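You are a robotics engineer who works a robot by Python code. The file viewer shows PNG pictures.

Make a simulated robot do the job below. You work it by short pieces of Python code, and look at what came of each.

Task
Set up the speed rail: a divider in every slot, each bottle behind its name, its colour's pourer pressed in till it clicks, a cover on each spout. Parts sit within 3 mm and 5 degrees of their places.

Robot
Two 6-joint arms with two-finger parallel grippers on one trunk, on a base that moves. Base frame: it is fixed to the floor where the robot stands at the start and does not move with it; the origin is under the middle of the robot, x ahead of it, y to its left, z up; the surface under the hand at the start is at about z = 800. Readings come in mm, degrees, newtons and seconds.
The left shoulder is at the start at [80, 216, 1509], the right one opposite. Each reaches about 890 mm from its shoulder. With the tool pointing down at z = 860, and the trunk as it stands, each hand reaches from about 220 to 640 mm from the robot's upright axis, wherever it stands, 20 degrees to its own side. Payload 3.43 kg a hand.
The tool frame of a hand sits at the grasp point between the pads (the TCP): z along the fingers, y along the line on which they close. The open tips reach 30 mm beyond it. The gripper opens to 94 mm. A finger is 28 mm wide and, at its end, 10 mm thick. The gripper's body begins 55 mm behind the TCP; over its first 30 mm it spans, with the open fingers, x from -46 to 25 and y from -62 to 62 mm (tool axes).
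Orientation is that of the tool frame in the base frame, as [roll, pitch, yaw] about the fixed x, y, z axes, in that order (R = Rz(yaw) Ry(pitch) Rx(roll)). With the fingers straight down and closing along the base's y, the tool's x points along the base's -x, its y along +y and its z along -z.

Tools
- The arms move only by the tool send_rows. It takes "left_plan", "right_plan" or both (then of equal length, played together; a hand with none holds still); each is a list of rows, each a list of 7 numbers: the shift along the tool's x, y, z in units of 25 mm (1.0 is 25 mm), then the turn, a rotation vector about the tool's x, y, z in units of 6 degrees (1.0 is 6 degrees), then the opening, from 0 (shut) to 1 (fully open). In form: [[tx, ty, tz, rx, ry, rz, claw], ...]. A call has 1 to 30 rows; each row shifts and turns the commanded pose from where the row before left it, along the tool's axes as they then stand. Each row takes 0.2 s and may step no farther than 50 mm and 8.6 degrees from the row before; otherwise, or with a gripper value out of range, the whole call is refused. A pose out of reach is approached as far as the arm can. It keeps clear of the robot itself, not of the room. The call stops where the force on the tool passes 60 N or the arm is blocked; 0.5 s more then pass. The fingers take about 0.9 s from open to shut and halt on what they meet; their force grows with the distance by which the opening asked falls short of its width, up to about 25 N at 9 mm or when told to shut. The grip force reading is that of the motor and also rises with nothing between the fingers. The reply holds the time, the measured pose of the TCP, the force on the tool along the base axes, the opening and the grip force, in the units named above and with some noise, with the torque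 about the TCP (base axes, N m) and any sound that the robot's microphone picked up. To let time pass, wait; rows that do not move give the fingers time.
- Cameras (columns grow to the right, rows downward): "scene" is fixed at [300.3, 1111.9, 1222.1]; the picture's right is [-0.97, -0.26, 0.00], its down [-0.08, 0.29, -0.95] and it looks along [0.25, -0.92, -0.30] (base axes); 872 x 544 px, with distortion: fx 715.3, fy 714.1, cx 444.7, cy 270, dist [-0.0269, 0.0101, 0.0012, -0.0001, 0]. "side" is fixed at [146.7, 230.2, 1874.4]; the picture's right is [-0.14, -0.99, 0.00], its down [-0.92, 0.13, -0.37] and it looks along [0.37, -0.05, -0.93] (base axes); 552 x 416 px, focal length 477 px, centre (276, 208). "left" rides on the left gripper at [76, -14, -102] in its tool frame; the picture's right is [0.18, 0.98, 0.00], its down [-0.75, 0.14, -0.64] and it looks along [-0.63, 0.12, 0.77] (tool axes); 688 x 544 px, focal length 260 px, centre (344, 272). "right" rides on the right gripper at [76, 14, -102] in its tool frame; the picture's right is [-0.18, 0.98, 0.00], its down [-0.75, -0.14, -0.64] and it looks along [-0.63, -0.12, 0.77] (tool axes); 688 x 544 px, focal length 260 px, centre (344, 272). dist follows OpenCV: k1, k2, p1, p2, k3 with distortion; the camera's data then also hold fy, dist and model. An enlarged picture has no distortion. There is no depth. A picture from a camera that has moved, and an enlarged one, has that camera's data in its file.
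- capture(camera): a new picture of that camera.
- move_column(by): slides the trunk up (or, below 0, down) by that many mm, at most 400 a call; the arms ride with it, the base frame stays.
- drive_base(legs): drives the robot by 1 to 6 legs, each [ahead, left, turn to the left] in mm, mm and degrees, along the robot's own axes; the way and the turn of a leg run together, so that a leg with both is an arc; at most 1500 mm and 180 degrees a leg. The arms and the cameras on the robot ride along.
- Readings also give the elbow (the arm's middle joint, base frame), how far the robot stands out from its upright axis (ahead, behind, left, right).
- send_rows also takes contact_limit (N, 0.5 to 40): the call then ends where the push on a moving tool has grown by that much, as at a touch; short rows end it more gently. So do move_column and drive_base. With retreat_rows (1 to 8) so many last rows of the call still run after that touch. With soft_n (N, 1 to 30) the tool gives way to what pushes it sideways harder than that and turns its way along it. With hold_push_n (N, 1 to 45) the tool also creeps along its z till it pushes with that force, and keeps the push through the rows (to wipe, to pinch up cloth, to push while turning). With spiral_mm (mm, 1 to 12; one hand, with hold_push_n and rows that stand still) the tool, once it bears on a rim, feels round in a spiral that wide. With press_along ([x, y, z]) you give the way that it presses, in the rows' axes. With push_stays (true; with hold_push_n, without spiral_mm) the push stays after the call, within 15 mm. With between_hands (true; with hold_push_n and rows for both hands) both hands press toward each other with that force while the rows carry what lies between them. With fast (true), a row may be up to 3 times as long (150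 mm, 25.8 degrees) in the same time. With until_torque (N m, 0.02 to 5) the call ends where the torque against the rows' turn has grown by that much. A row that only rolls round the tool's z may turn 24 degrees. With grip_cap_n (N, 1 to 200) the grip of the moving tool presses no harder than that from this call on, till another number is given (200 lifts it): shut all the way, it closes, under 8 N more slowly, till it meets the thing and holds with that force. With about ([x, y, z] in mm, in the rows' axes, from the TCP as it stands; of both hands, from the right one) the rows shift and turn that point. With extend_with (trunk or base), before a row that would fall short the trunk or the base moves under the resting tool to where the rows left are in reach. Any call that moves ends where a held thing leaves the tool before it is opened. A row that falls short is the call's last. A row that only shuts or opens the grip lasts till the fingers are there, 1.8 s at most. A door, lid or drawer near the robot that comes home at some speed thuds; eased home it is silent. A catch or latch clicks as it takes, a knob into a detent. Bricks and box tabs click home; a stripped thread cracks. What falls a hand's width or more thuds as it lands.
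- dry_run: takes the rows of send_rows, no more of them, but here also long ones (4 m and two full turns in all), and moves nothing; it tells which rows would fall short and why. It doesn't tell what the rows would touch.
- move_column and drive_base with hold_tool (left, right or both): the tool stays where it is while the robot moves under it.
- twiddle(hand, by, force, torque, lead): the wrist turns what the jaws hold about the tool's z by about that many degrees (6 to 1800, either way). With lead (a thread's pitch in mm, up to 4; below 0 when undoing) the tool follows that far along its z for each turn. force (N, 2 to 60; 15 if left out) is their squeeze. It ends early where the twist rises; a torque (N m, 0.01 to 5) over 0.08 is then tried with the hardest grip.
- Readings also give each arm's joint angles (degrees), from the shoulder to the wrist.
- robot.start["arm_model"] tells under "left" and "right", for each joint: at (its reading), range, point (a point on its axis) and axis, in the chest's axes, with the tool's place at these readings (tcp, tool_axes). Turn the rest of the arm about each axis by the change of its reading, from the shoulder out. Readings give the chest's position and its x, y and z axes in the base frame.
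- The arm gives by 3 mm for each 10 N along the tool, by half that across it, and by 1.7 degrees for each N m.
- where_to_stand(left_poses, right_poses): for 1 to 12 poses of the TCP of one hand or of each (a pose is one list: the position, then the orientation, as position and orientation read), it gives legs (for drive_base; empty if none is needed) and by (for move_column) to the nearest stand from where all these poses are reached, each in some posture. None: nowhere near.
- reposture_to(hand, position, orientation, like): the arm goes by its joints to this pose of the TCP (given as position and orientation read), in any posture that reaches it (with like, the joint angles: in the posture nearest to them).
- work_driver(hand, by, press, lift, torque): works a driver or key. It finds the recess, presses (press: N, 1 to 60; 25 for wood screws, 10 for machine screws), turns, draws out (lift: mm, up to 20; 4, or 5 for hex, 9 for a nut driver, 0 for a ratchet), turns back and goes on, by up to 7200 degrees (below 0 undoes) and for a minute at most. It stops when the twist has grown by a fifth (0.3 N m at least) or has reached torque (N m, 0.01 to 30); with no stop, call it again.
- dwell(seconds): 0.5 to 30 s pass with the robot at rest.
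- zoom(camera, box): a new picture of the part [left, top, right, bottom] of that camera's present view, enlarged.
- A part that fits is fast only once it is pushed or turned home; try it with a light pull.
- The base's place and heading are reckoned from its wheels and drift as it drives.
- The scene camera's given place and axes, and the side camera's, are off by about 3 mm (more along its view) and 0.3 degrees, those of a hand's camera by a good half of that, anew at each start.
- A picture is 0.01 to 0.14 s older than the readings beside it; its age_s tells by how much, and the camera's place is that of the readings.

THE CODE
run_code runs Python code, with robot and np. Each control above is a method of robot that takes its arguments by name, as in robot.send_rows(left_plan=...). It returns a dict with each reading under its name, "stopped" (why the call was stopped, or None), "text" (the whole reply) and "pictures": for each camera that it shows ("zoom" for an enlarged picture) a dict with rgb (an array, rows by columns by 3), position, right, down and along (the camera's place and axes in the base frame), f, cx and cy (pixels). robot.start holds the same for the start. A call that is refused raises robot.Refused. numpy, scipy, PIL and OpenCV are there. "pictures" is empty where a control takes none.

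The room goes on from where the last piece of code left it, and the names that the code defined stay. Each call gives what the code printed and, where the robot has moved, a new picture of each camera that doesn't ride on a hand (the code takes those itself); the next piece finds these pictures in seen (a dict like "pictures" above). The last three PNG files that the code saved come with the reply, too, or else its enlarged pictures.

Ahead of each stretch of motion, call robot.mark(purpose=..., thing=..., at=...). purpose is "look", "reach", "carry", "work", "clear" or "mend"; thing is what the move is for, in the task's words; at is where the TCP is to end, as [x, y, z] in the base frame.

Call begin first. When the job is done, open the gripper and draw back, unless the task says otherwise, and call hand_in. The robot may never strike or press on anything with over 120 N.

Request:
begin()

```text
The code runs in /workdir/runs/start0.
t: 0.0
left_position: [210.5, 240.2, 1067.9]
left_orientation: [179.9, 0.0, -179.9]
left_ft_force: [0.3, -0.6, -0.9]
left_wrist_torque: [0.0, -0.01, -0.02]
left_width: 94.1
left_gripper_force: 0.1
left_joint angles: [10.6, -34.8, 0.0, 146.5, 0.0, -111.7, -10.6]
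left_elbow: [-92.4, 182.7, 1191.1]
right_position: [595.0, 5.9, 1108.0]
right_orientation: [-180.0, 0.0, -180.0]
right_ft_force: [-0.2, 0.9, 0.1]
right_wrist_torque: [0.0, -0.01, 0.03]
right_width: 93.9
right_gripper_force: 0.0
right_joint angles: [-23.4, 37.2, 0.0, 72.3, 0.0, -109.5, 23.4]
right_elbow: [306.1, -116.6, 1241.0]
trunk travel left (down, up): [-840.0, 0.0]
robot x, y, heading: [0.5, -2.3, 0.1]
stands out: [644.0, 332.0, 305.0, 307.0]
chest position: [-0.3, -0.6, 1508.9]
chest axes: [[1.0, 0.0, -0.0002], [0.0, 1.0, -0.0001], [0.0002, 0.0001, 1.0]]
at 0 s; pictures: scene, side
```

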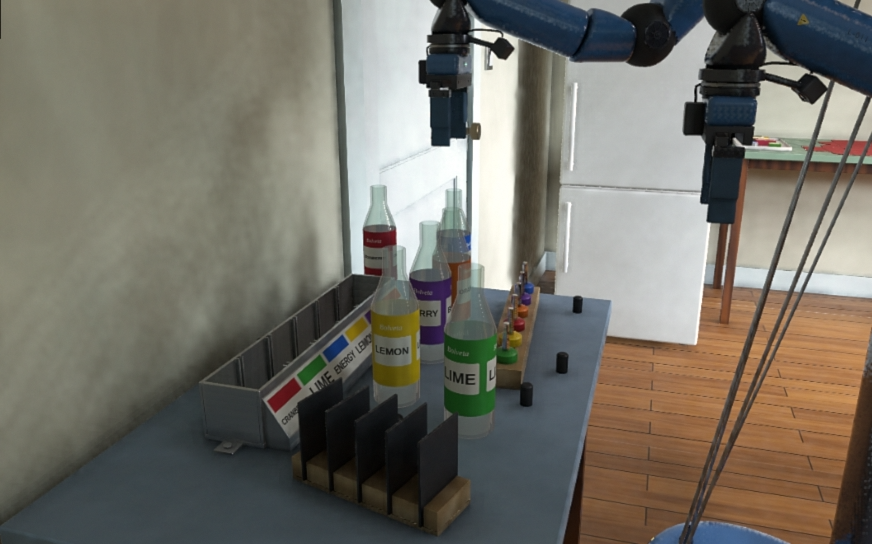

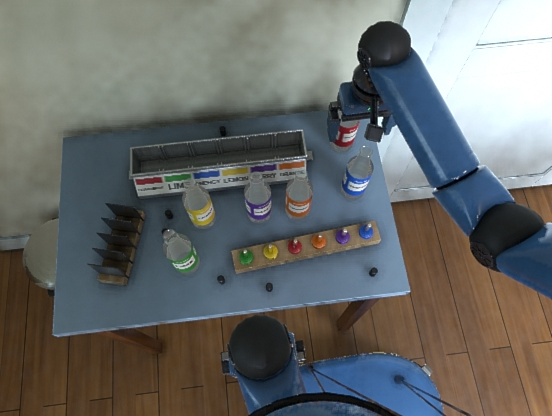

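```python
import numpy as np, cv2
from PIL import Image
print(robot.start.keys())
print(robot.start['arm_model'])
for k,v in robot.start['pictures'].items():
    print(k,{a:(b if a!='rgb' else b.shape) for a,b in v.items()})
def save(p,name):
    Image.fromarray(p['rgb']).save(name)
z1=robot.zoom(camera='side',box=[110,110,330,250])['pictures']['zoom']
print({a:(b if a!='rgb' else b.shape) for a,b in z1.items()})
z2=robot.zoom(camera='side',box=[200,200,420,320])['pictures']['zoom']
z3=robot.zoom(camera='side',box=[70,180,230,300])['pictures']['zoom']
save(z1,'a.png');save(z2,'b.png');save(z3,'c.png')
```

```text
dict_keys(['stopped', 'text', 't', 'left_position', 'left_orientation', 'left_ft_force', 'left_wrist_torque', 'left_width', 'left_gripper_force', 'left_joint angles', 'left_elbow', 'right_position', 'right_orientation', 'right_ft_force', 'right_wrist_torque', 'right_width', 'right_gripper_force', 'right_joint angles', 'right_elbow', 'trunk travel left (down, up)', 'robot x, y, heading', 'stands out', 'chest position', 'chest axes', 'pictures', 'arm_model'])
{'left': {'at': [10.61, -34.78, 0.0, 146.52, 0.0, -111.74, -10.61], 'range': [[-107.0, 107.0], [-66.0, 124.0], [0.0, 0.0], [2.0, 147.0], [-164.0, 164.0], [-115.0, 115.0], [-172.0, 172.0]], 'point': [[79.7, 215.5, 102.1], [79.8, 215.6, 0.2], [18.8, 204.1, -89.1], [-93.5, 183.1, -318.6], [12.7, 203.0, -315.3], [209.9, 239.9, -235.3], [209.9, 239.9, -305.3]], 'axis': [[-0.0002, -0.0001, 1.0], [0.1842, -0.9829, 0.0], [0.0, 0.0, 0.0], [0.1842, -0.9829, 0.0], [-0.9129, -0.1711, -0.3705], [0.1842, -0.9829, -0.0001], [-0.0001, -0.0001, 1.0]], 'slides': [False, False, False, False, False, False, False], 'tcp': [209.9, 240.0, -440.3], 'tool_axes': [[-1.0, -0.0001, -0.0001], [-0.0001, 1.0, 0.0001], [0.0001, 0.0001, -1.0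]]}, 'right': {'at': [-23.37, 37.18, 0.0, 72.35, 0.0, -109.53, 23.4], 'range': [[-107.0, 107.0], [-66.0, 124.0], [0.0, 0.0], [2.0, 147.0], [-164.0, 164.0], [-115.0, 115.0], [-172.0, 172.0]], 'point': [[79.7, -215.7, 102.1], [79.8, -215.7, 0.2], [140.1, -189.6, -86.4], [307.9, -117.1, -266.2], [407.2, -74.2, -267.1], [594.0, 6.5, -194.8], [594.0, 6.5, -264.8]], 'axis': [[0.0002, 0.0001, -1.0], [0.3967, -0.9179, 0.0], [0.0, 0.0, 0.0], [0.3967, -0.9179, 0.0], [0.8651, 0.3739, 0.3344], [0.3967, -0.9179, 0.0], [0.0001, 0.0001, -1.0]], 'slides': [False, False, False, False, False, False, False], 'tcp': [594.0, 6.6, -399.8], 'tool_axes': [[-1.0, 0.0004, -0.0001], [0.0004, 1.0, 0.0001], [0.0001, 0.0001, -1.0]]}}
scene {'position': array([ 300.3, 1111.9, 1222.1]), 'right': array([-0.9658, -0.2593,  0.    ]), 'down': array([-0.0777,  0.2894, -0.9541]), 'along': array([ 0.2474, -0.9214, -0.2996]), 'f': 715.3, 'cx': 444.7, 'cy': 270.0, 'fy': 714.1, 'dist': array([-0.0269,  0.0101,  0.0012, -0.0001,  0.    ]), 'model': 'radial', 'age_s': 0.026, 'rgb': (544, 872, 3)}
right {'position': array([ 518.9,   21.1, 1211.6]), 'right': array([1.857e-01, 9.826e-01, 2.000e-04]), 'down': array([ 0.7543, -0.1425,  0.641 ]), 'along': array([ 0.6299, -0.1189, -0.7676]), 'f': 259.9, 'cx': 344.0, 'cy': 272.0, 'age_s': 0.035, 'rgb': (544, 688, 3)}
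left {'position': array([ 135. ,  225.1, 1169.3]), 'right': array([-1.844e-01,  9.829e-01, -4.000e-04]), 'down': array([0.7549, 0.1418, 0.6404]), 'along': array([ 0.6295,  0.1177, -0.7681]), 'f': 259.9, 'cx': 344.0, 'cy': 272.0, 'age_s': 0.027, 'rgb': (544, 688, 3)}
side {'position': array([ 146.7,  230.2, 1874.4]), 'right': array([-0.1404, -0.9901,  0.    ]), 'down': array([-0.9185,  0.1302, -0.3734]), 'along': array([ 0.3697, -0.0524, -0.9277]), 'f': 476.9, 'cx': 276.0, 'cy': 208.0, 'age_s': 0.024, 'rgb': (416, 552, 3)}
{'position': array([ 146.7,  230.2, 1874.4]), 'right': array([-0.1404, -0.9901,  0.    ]), 'down': array([-0.9185,  0.1302, -0.3734]), 'along': array([ 0.3697, -0.0524, -0.9277]), 'f': 1196.5, 'cx': 416.5, 'cy': 278.3, 'age_s': 0.024, 'rgb': (416, 552, 3)}
at 0 s; pictures: a.png, b.png, c.png
```

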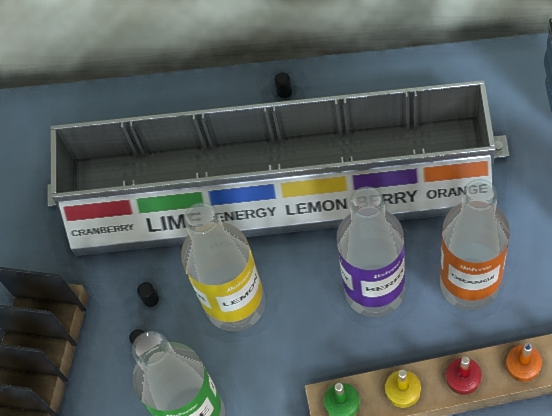

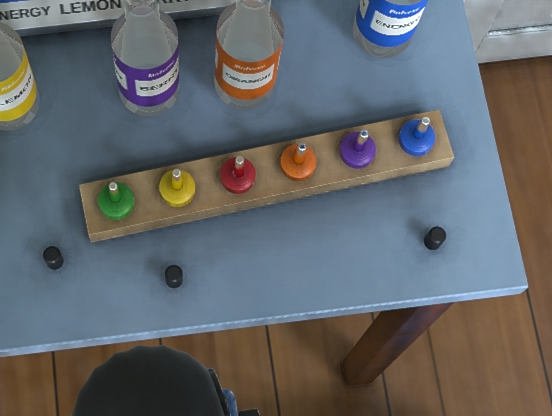

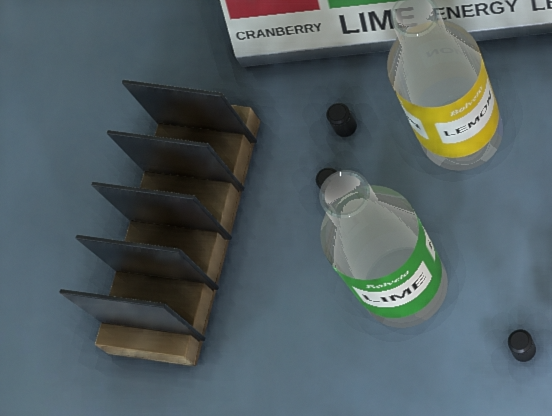

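```python
P0={}
for c in ['left','right']:
    P0[c]=robot.capture(camera=c)['pictures'][c]
save(P0['left'],'a.png');save(P0['right'],'b.png')
z=robot.zoom(camera='scene',box=[180,160,620,544])['pictures']['zoom']
save(z,'c.png')
```

```text
at 0 s; pictures: a.png, b.png, c.png
```

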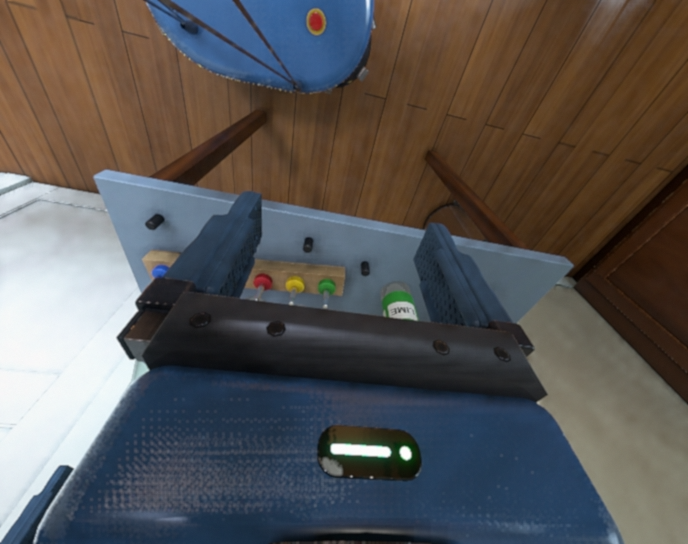

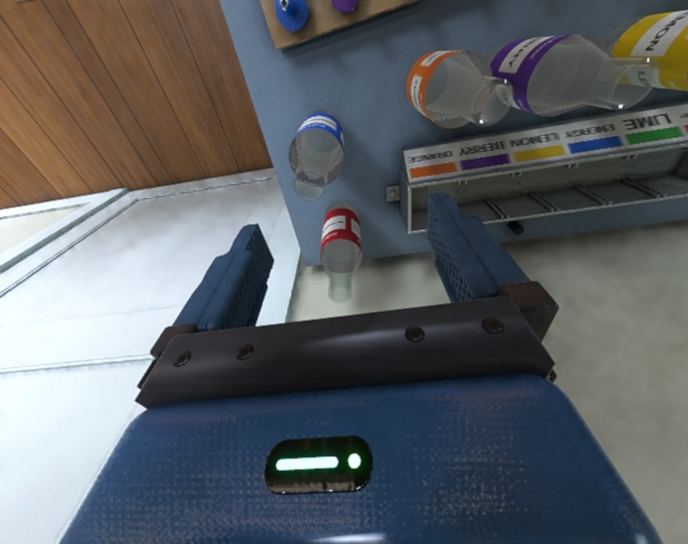

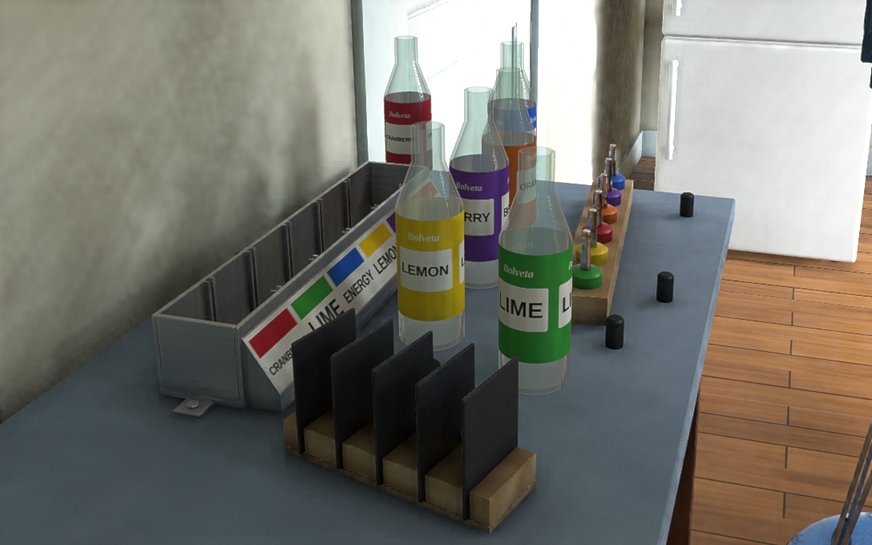

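```python
from scipy.spatial.transform import Rotation as Rot
from scipy.optimize import least_squares
def ray(p,u,v):
    if 'dist' in p and p.get('dist') is not None:
        K=np.array([[p['f'],0,p['cx']],[0,p['fy'],p['cy']],[0,0,1]])
        x,y=cv2.undistortPoints(np.array([[[u,v]]],float),K,np.array(p['dist']))[0,0]
    else:
        x=(u-p['cx'])/p['f'];y=(v-p['cy'])/p['f']
    d=p['along']+x*p['right']+y*p['down']
    return np.array(p['position'],float),d/np.linalg.norm(d)
def onz(p,u,v,z):
    o,d=ray(p,u,v);return o+d*(z-o[2])/d[2]
def proj(p,X):
    X=np.atleast_2d(np.array(X,float))-p['position']
    zc=X@p['along'];x=X@p['right']/zc;y=X@p['down']/zc
    fy=p.get('fy',p['f'])
    if 'dist' in p and p.get('dist') is not None:
        k1,k2,p1,p2,k3=p['dist'];r2=x*x+y*y;s=1+k1*r2+k2*r2*r2+k3*r2**3
        x,y=x*s+2*p1*x*y+p2*(r2+2*x*x),y*s+p1*(r2+2*y*y)+2*p2*x*y
    return np.stack([p['f']*x+p['cx'],fy*y+p['cy']],1)
def tri(*obs):
    A=np.zeros((3,3));b=np.zeros(3);rs=[]
    for p,u,v in obs:
        o,d=ray(p,u,v);M=np.eye(3)-np.outer(d,d);A+=M;b+=M@o;rs.append((o,M))
    X=np.linalg.solve(A,b)
    return np.round(X,1),[round(float(np.linalg.norm(M@(X-o))),1) for o,M in rs]
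def zoom(c,box):
    return robot.zoom(camera=c,box=[int(b) for b in box])['pictures']['zoom']
def show(p,name,scale=2,grid=50,pts=None,lines=None):
    im=cv2.resize(p['rgb'],None,fx=scale,fy=scale,interpolation=cv2.INTER_CUBIC).copy()
    h,w=p['rgb'].shape[:2]
    if grid:
        for u in range(0,w,grid):
            x=int((u+.5)*scale);cv2.line(im,(x,0),(x,8),(255,255,0),1);cv2.putText(im,str(u),(x+2,20),0,0.4,(255,255,0),1)
        for v in range(0,h,grid):
            y=int((v+.5)*scale);cv2.line(im,(0,y),(8,y),(255,255,0),1);cv2.putText(im,str(v),(10,y+4),0,0.4,(255,255,0),1)
    if pts is not None:
        for q in proj(p,pts):
            cv2.drawMarker(im,(int(round((q[0]+.5)*scale-.5)),int(round((q[1]+.5)*scale-.5))),(255,0,255),cv2.MARKER_CROSS,9,1)
    if lines is not None:
        for L in lines:
            q=(proj(p,L)+.5)*scale-.5
            cv2.polylines(im,[np.round(q*16).astype(np.int32)],False,(0,255,0),1,cv2.LINE_AA,4)
    Image.fromarray(im).save(name)
S0=robot.start['pictures']['side'];C0=robot.start['pictures']['scene']
zA=zoom('side',[120,125,230,208]);zB=zoom('side',[215,115,325,198]);zC=zoom('scene',[190,330,390,470])
show(zA,'a.png');show(zB,'b.png');show(zC,'c.png',1.5)
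for z in (zA,zB,zC):print(z['f'],z['cx'],z['cy'],z['rgb'].shape)
```

```text
2390.0 782.2 416.0 (416, 552, 3)
2390.0 306.1 466.1 (416, 552, 3)
2766.4 1036.2 -232.6 (545, 872, 3)
at 0 s; pictures: a.png, b.png, c.png
```

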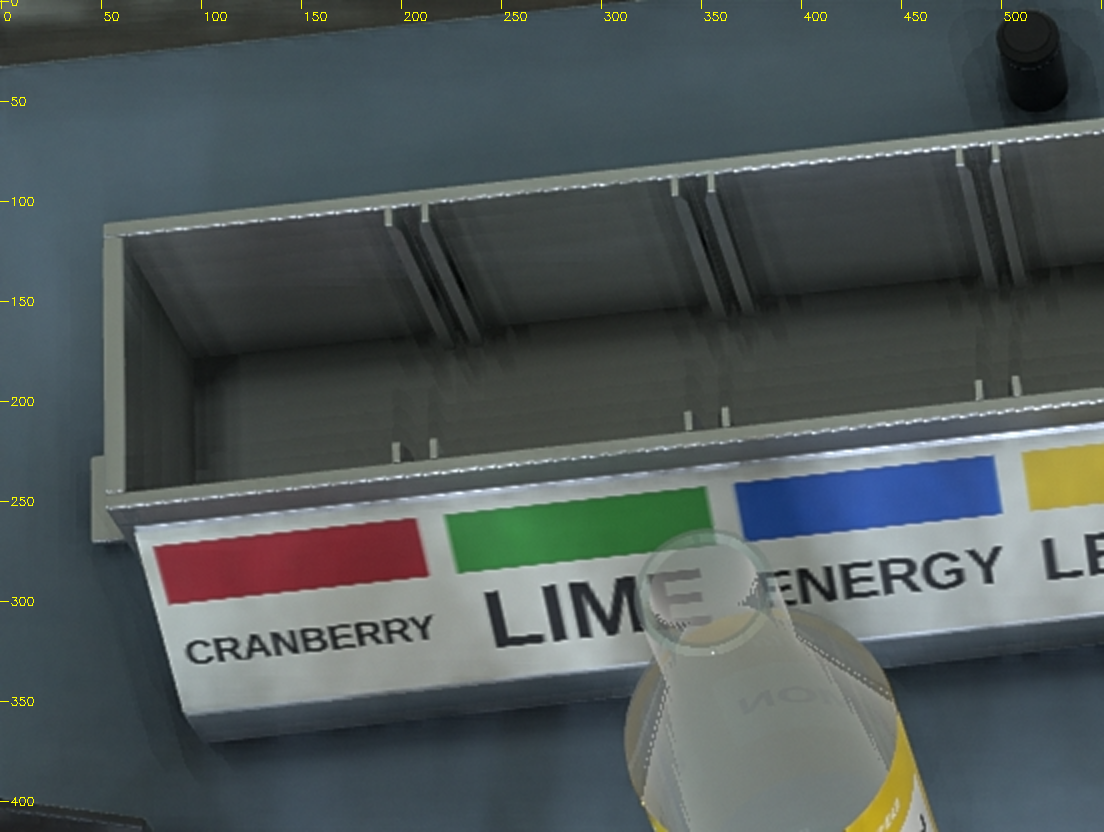

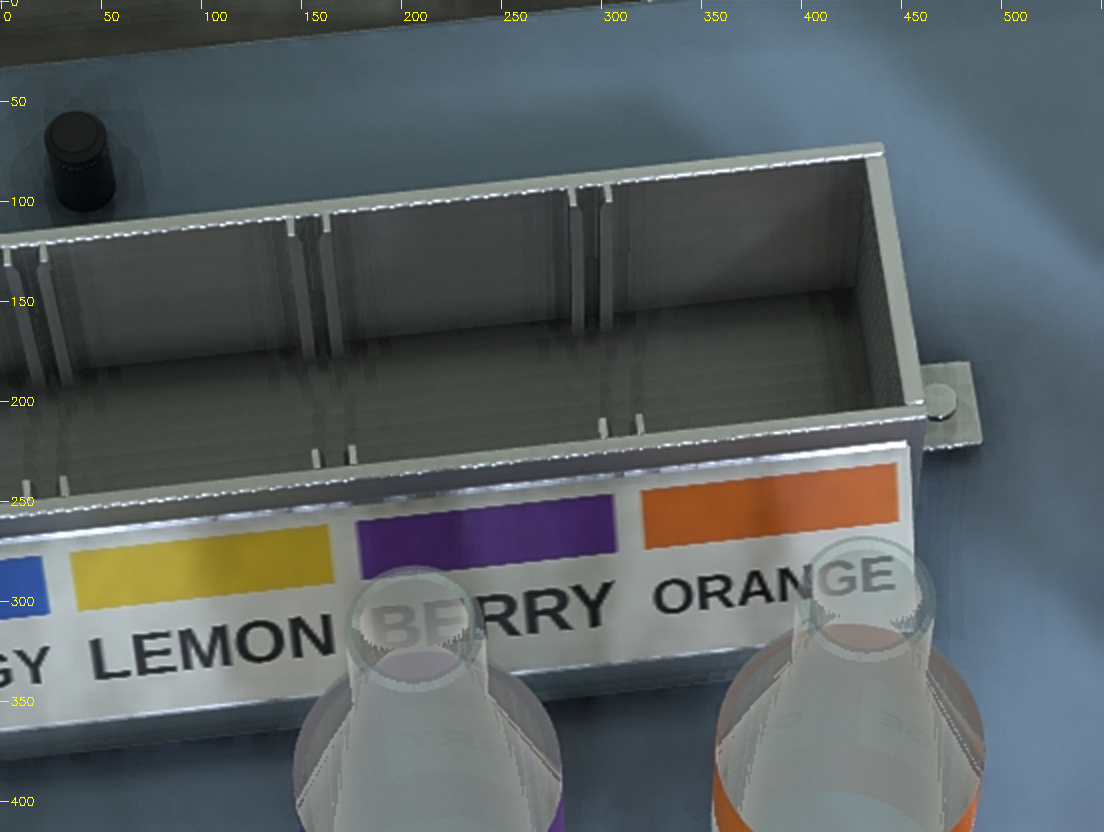

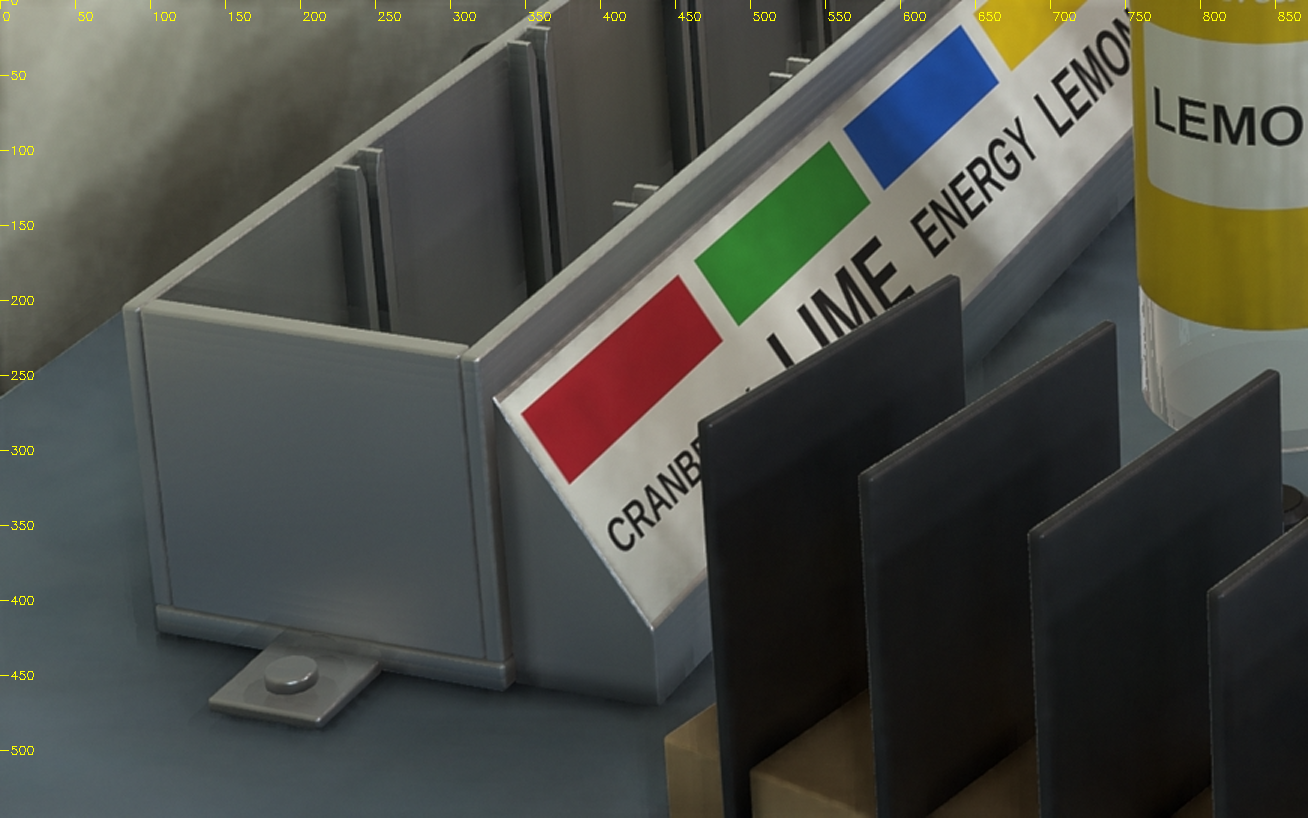

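```python
def D(p,x,y,s=2): return (p,(x+.5)/s-.5,(y+.5)/s-.5)
print('rail far-left top',tri(D(zA,104,225),D(zC,123,307,1.5)))
print('rail near-left top',tri(D(zA,106,507),D(zC,479,359,1.5)))
print('label top-left',tri(D(zA,135,528),D(zC,497,399,1.5)))
print('label bot-left',tri(D(zA,186,715),D(zC,654,628,1.5)))
print('label foot',tri(D(zA,204,742),D(zC,660,704,1.5)))
print('red TL',tri(D(zA,153,547),D(zC,521,414,1.5)))
print('red TR',tri(D(zA,416,518),D(zC,678,275,1.5)))
print('green TR',tri(D(zA,707,487),D(zC,829,141,1.5)))
print('blue TR',tri(D(zA,995,456),D(zC,962,25,1.5)))
zD=zoom('side',[55,195,185,293]);zE=zoom('scene',[280,370,500,544]);zF=zoom('scene',[330,170,550,330])
show(zD,'a.png');show(zE,'b.png',1.5);show(zF,'c.png',1.5)
```

```text
rail far-left top (array([748. , 495.8, 870.1]), [2.4, 2.4])
rail near-left top (array([672.7, 497.5, 870.1]), [2.6, 2.6])
label top-left (array([671.7, 493.6, 860. ]), [2.4, 2.4])
label bot-left (array([642.5, 494.4, 816.8]), [2.3, 2.3])
label foot (array([642.4, 494.4, 800.6]), [2.3, 2.3])
red TL (array([668.6, 490.8, 855.8]), [2.2, 2.2])
red TR (array([667.3, 429.2, 855.6]), [2.4, 2.4])
green TR (array([665.9, 360.7, 855.3]), [2.5, 2.5])
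blue TR (array([664.2, 292.5, 855.1]), [2.8, 2.8])
at 0 s; pictures: a.png, b.png, c.png
```

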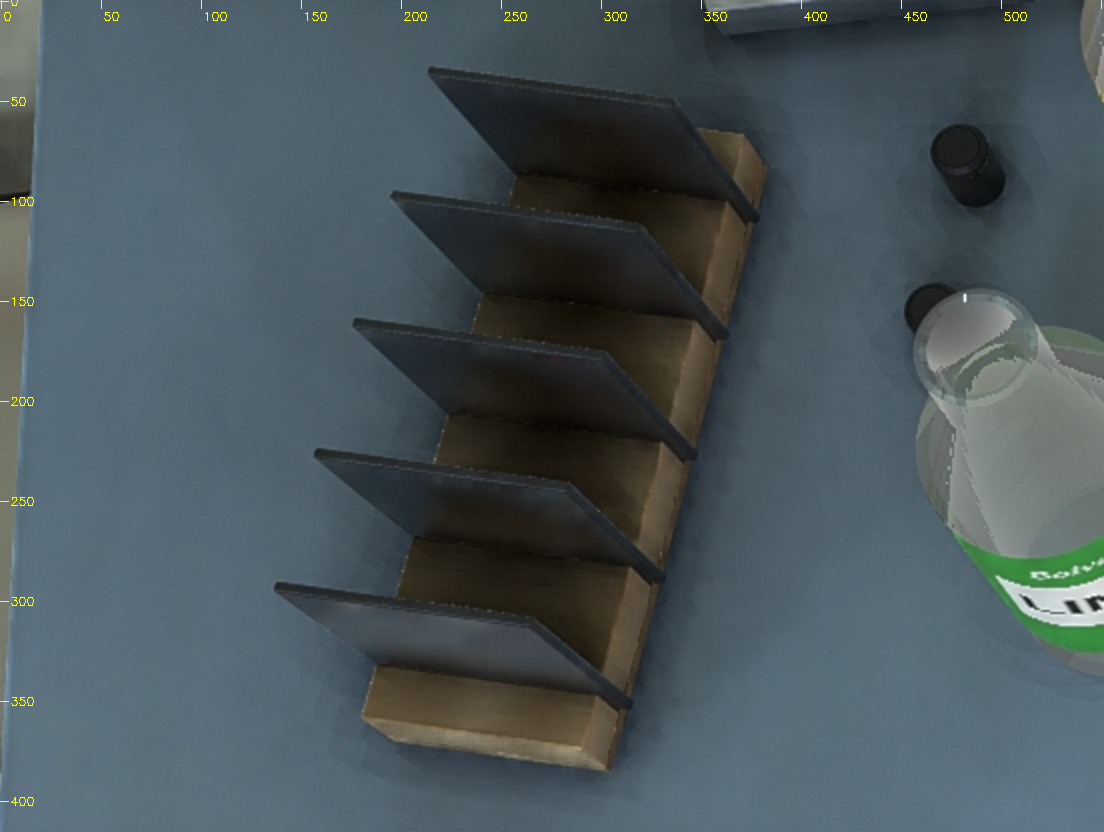

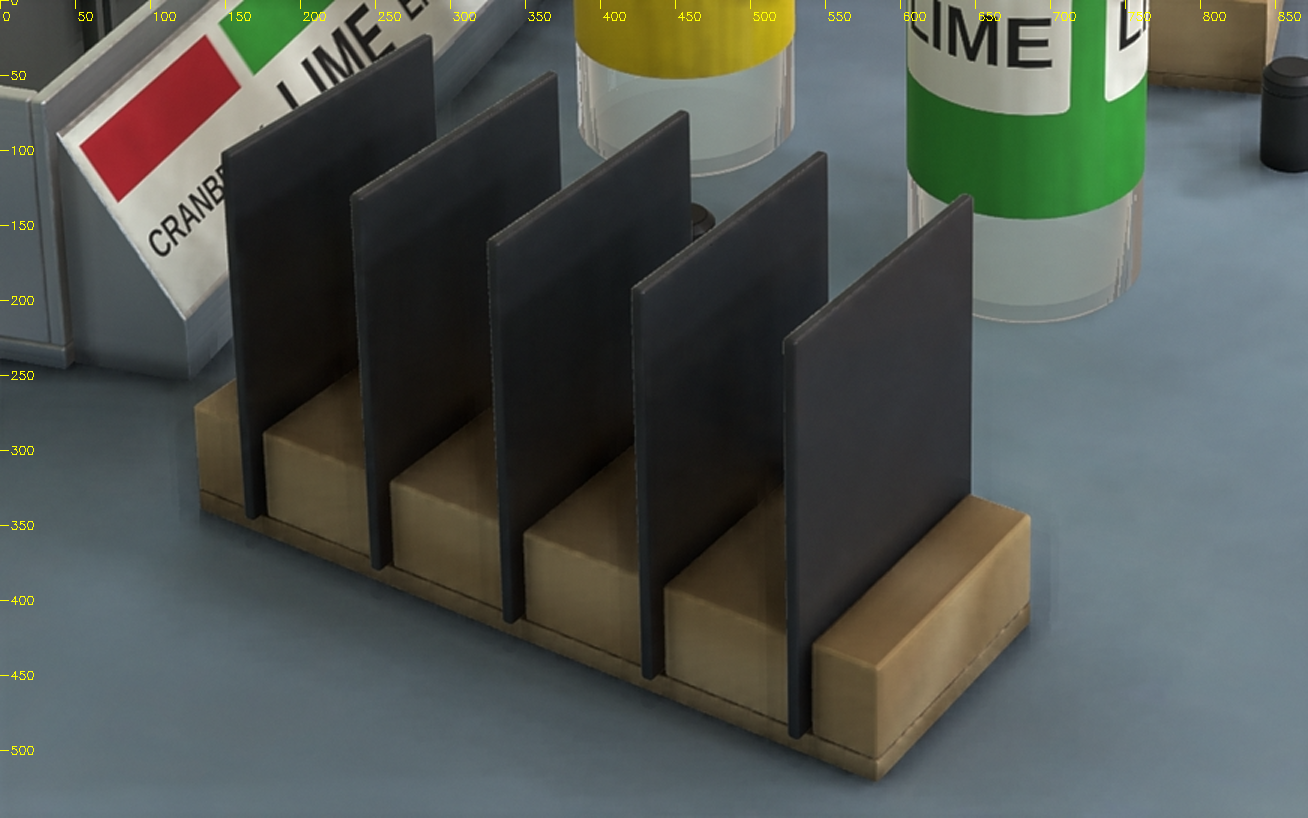

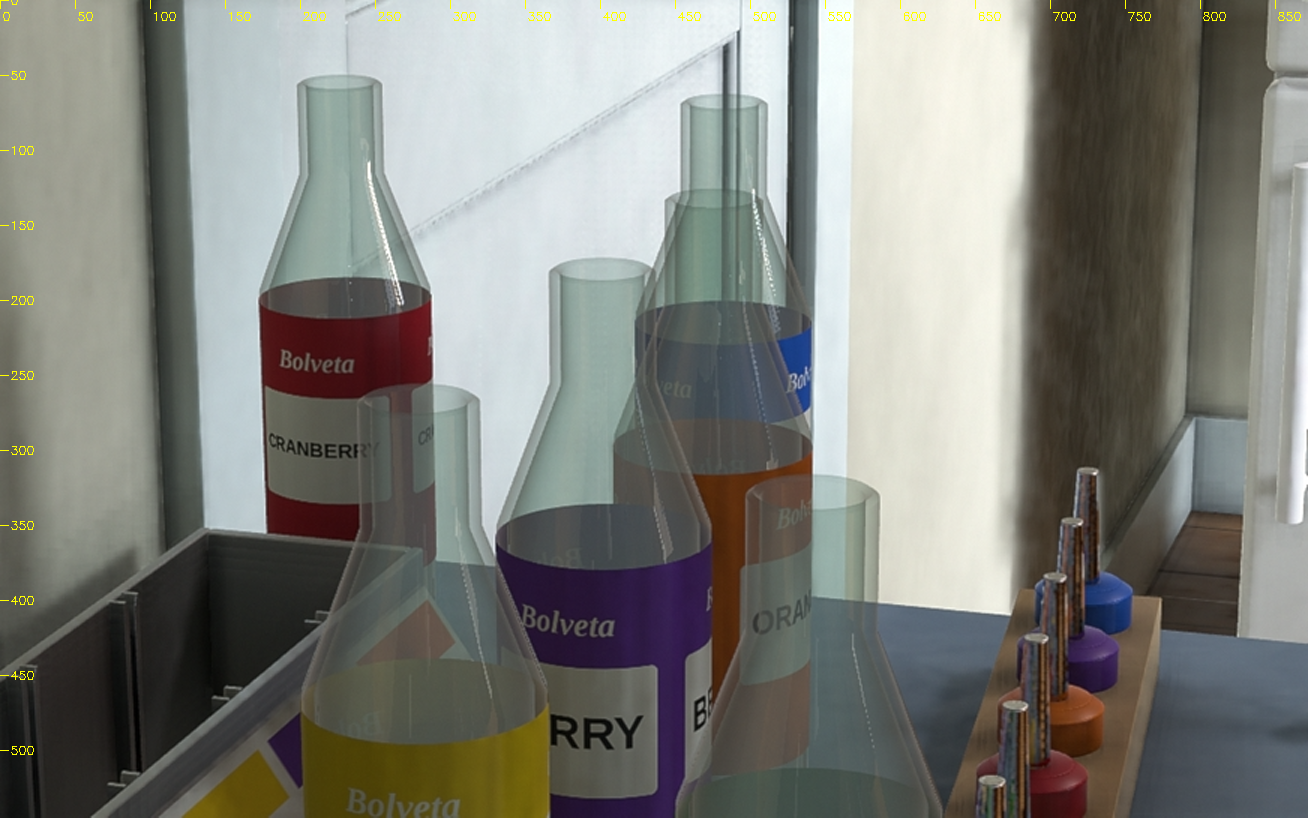

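```python
zG=zoom('scene',[470,250,620,410]);zH=zoom('side',[205,228,315,311]);zI=zoom('side',[295,205,405,288])
show(zG,'a.png',1.5);show(zH,'b.png');show(zI,'c.png')
```

```text
at 0 s; pictures: a.png, b.png, c.png
```

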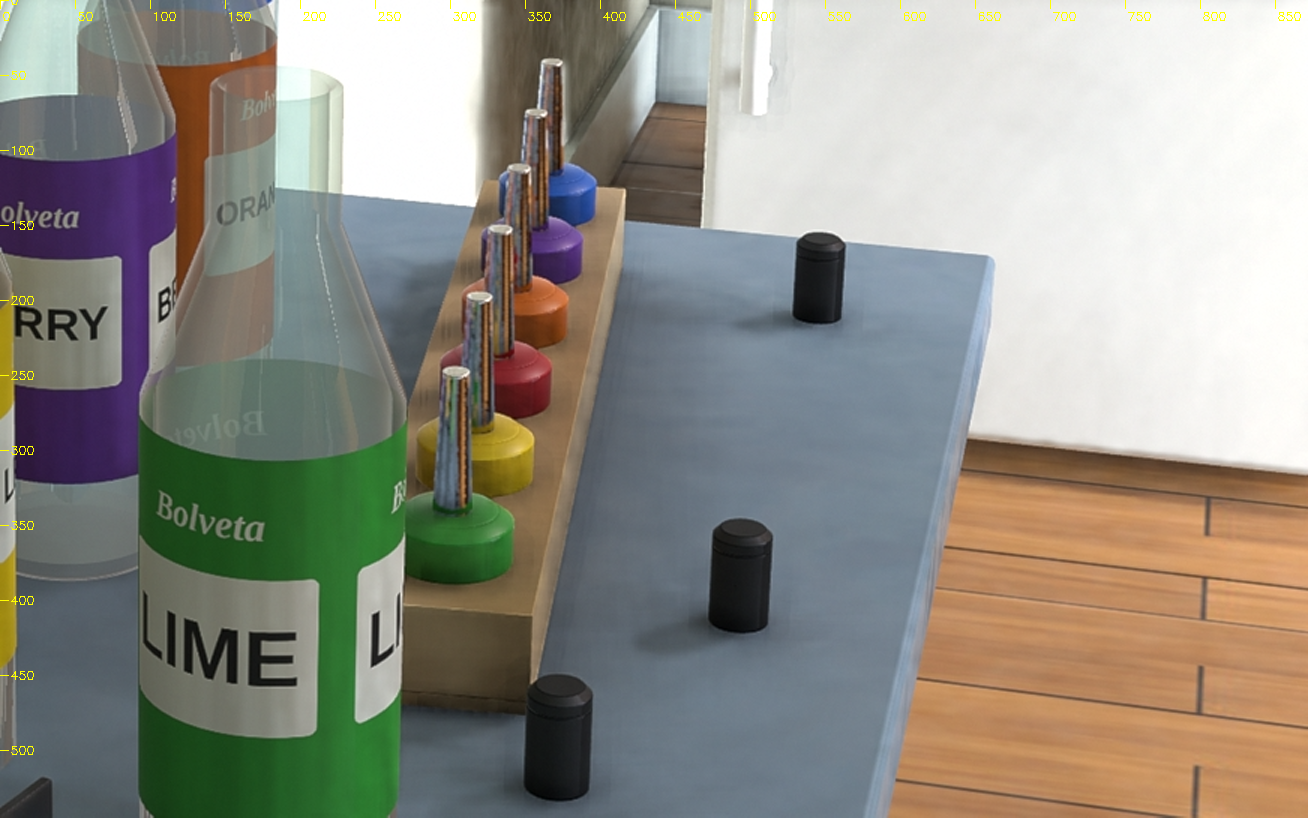

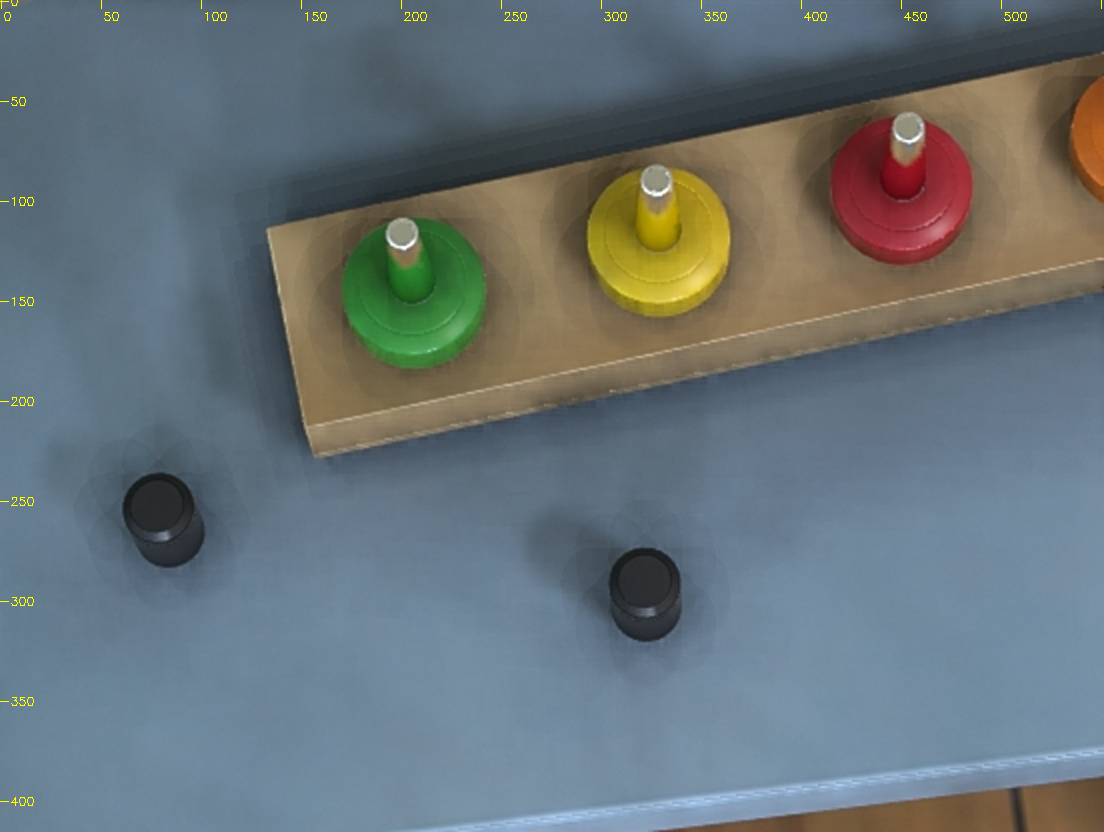

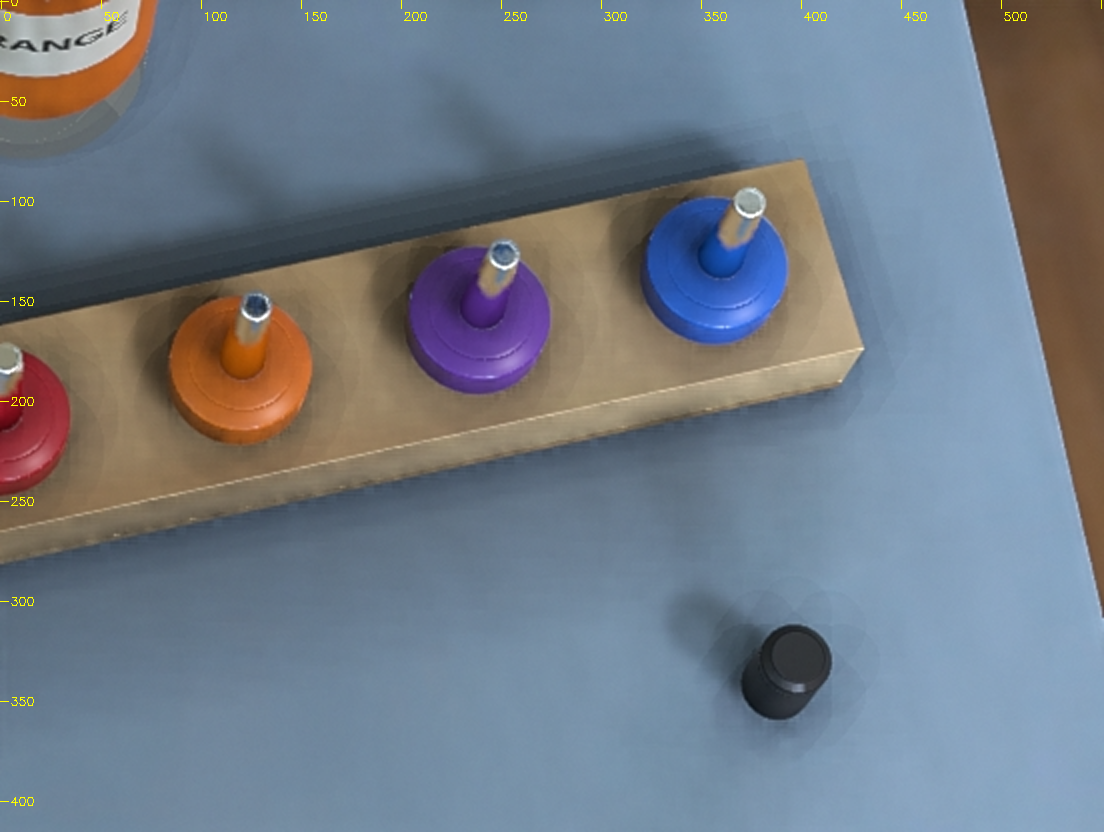

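```python
zR1=zoom('right',[380,100,560,242]);zR2=zoom('right',[520,80,688,240]);zR3=zoom('right',[240,0,420,142])
show(zR1,'a.png',1.5);show(zR2,'b.png',1.5);show(zR3,'c.png',1.5)
```

```text
at 0 s; pictures: a.png, b.png, c.png
```

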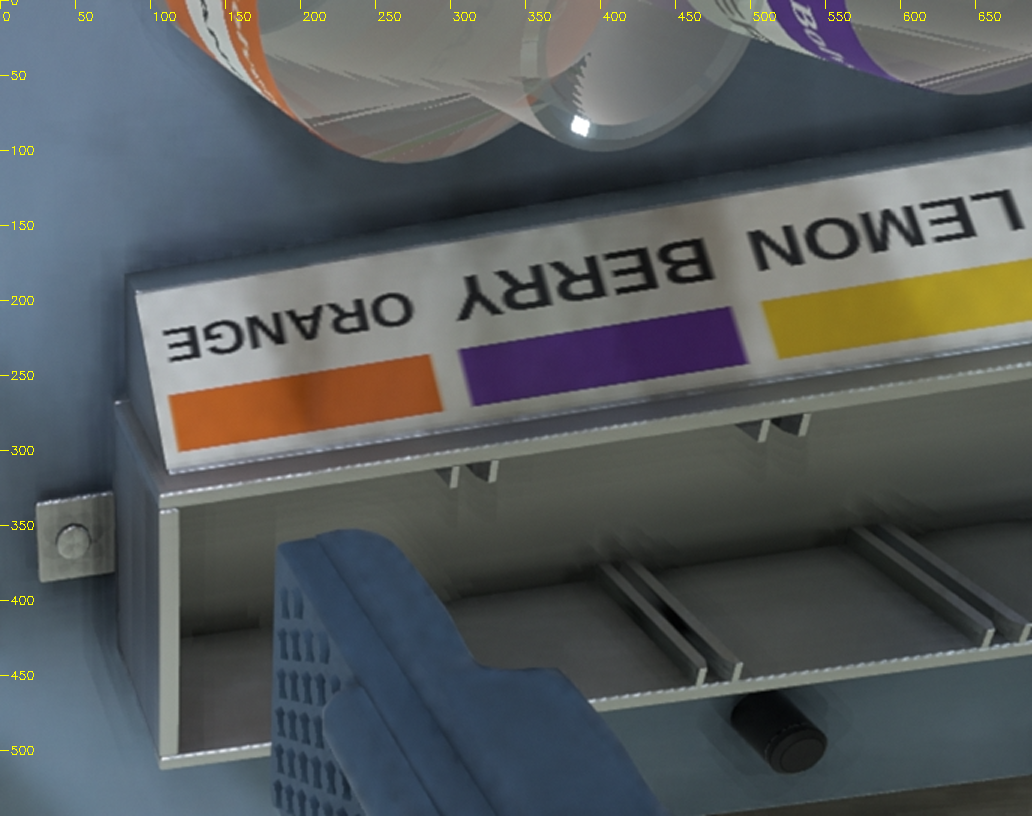

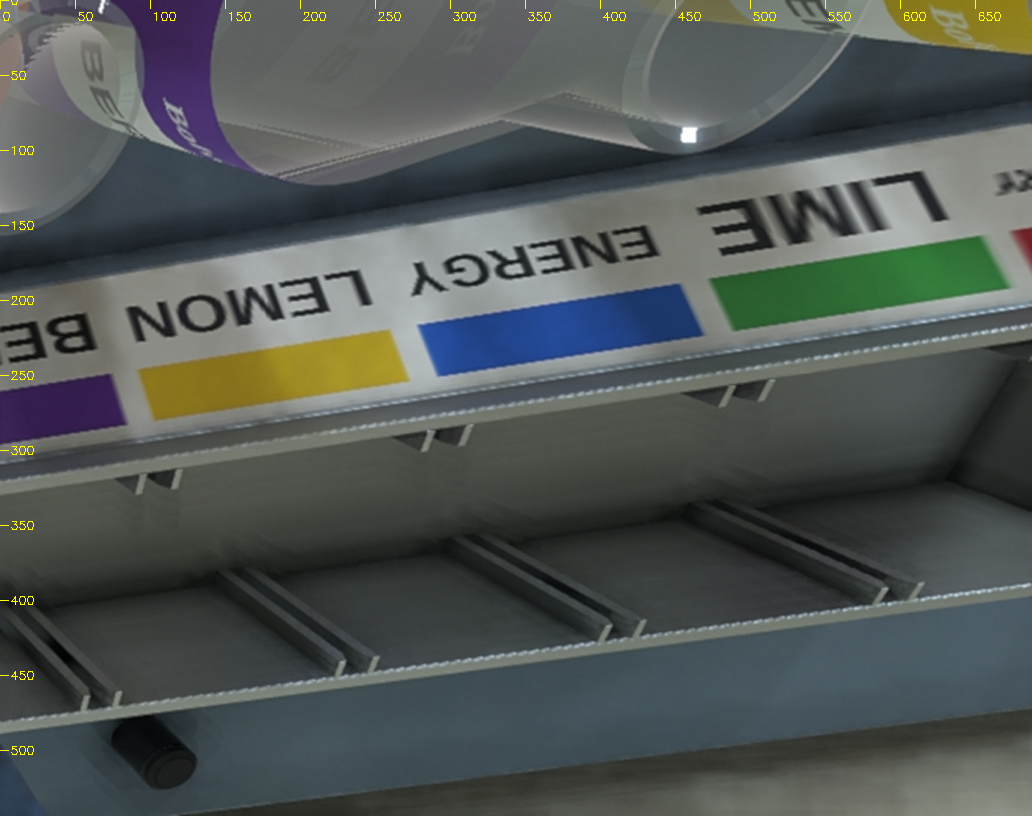

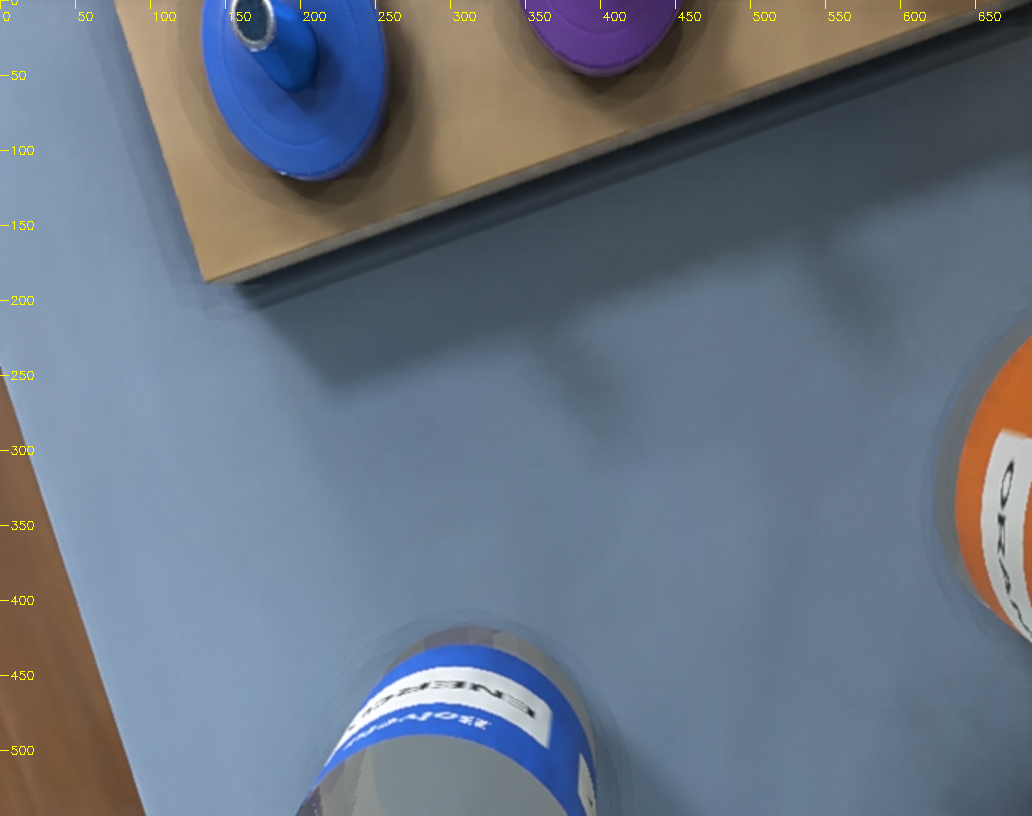

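```python
zL1=zoom('left',[245,205,415,340]);zL2=zoom('left',[85,160,225,290]);zJ=zoom('side',[300,95,410,205])
show(zL1,'a.png',1.5);show(zL2,'b.png',1.5);show(zJ,'c.png',2)
```

```text
at 0 s; pictures: a.png, b.png, c.png
```

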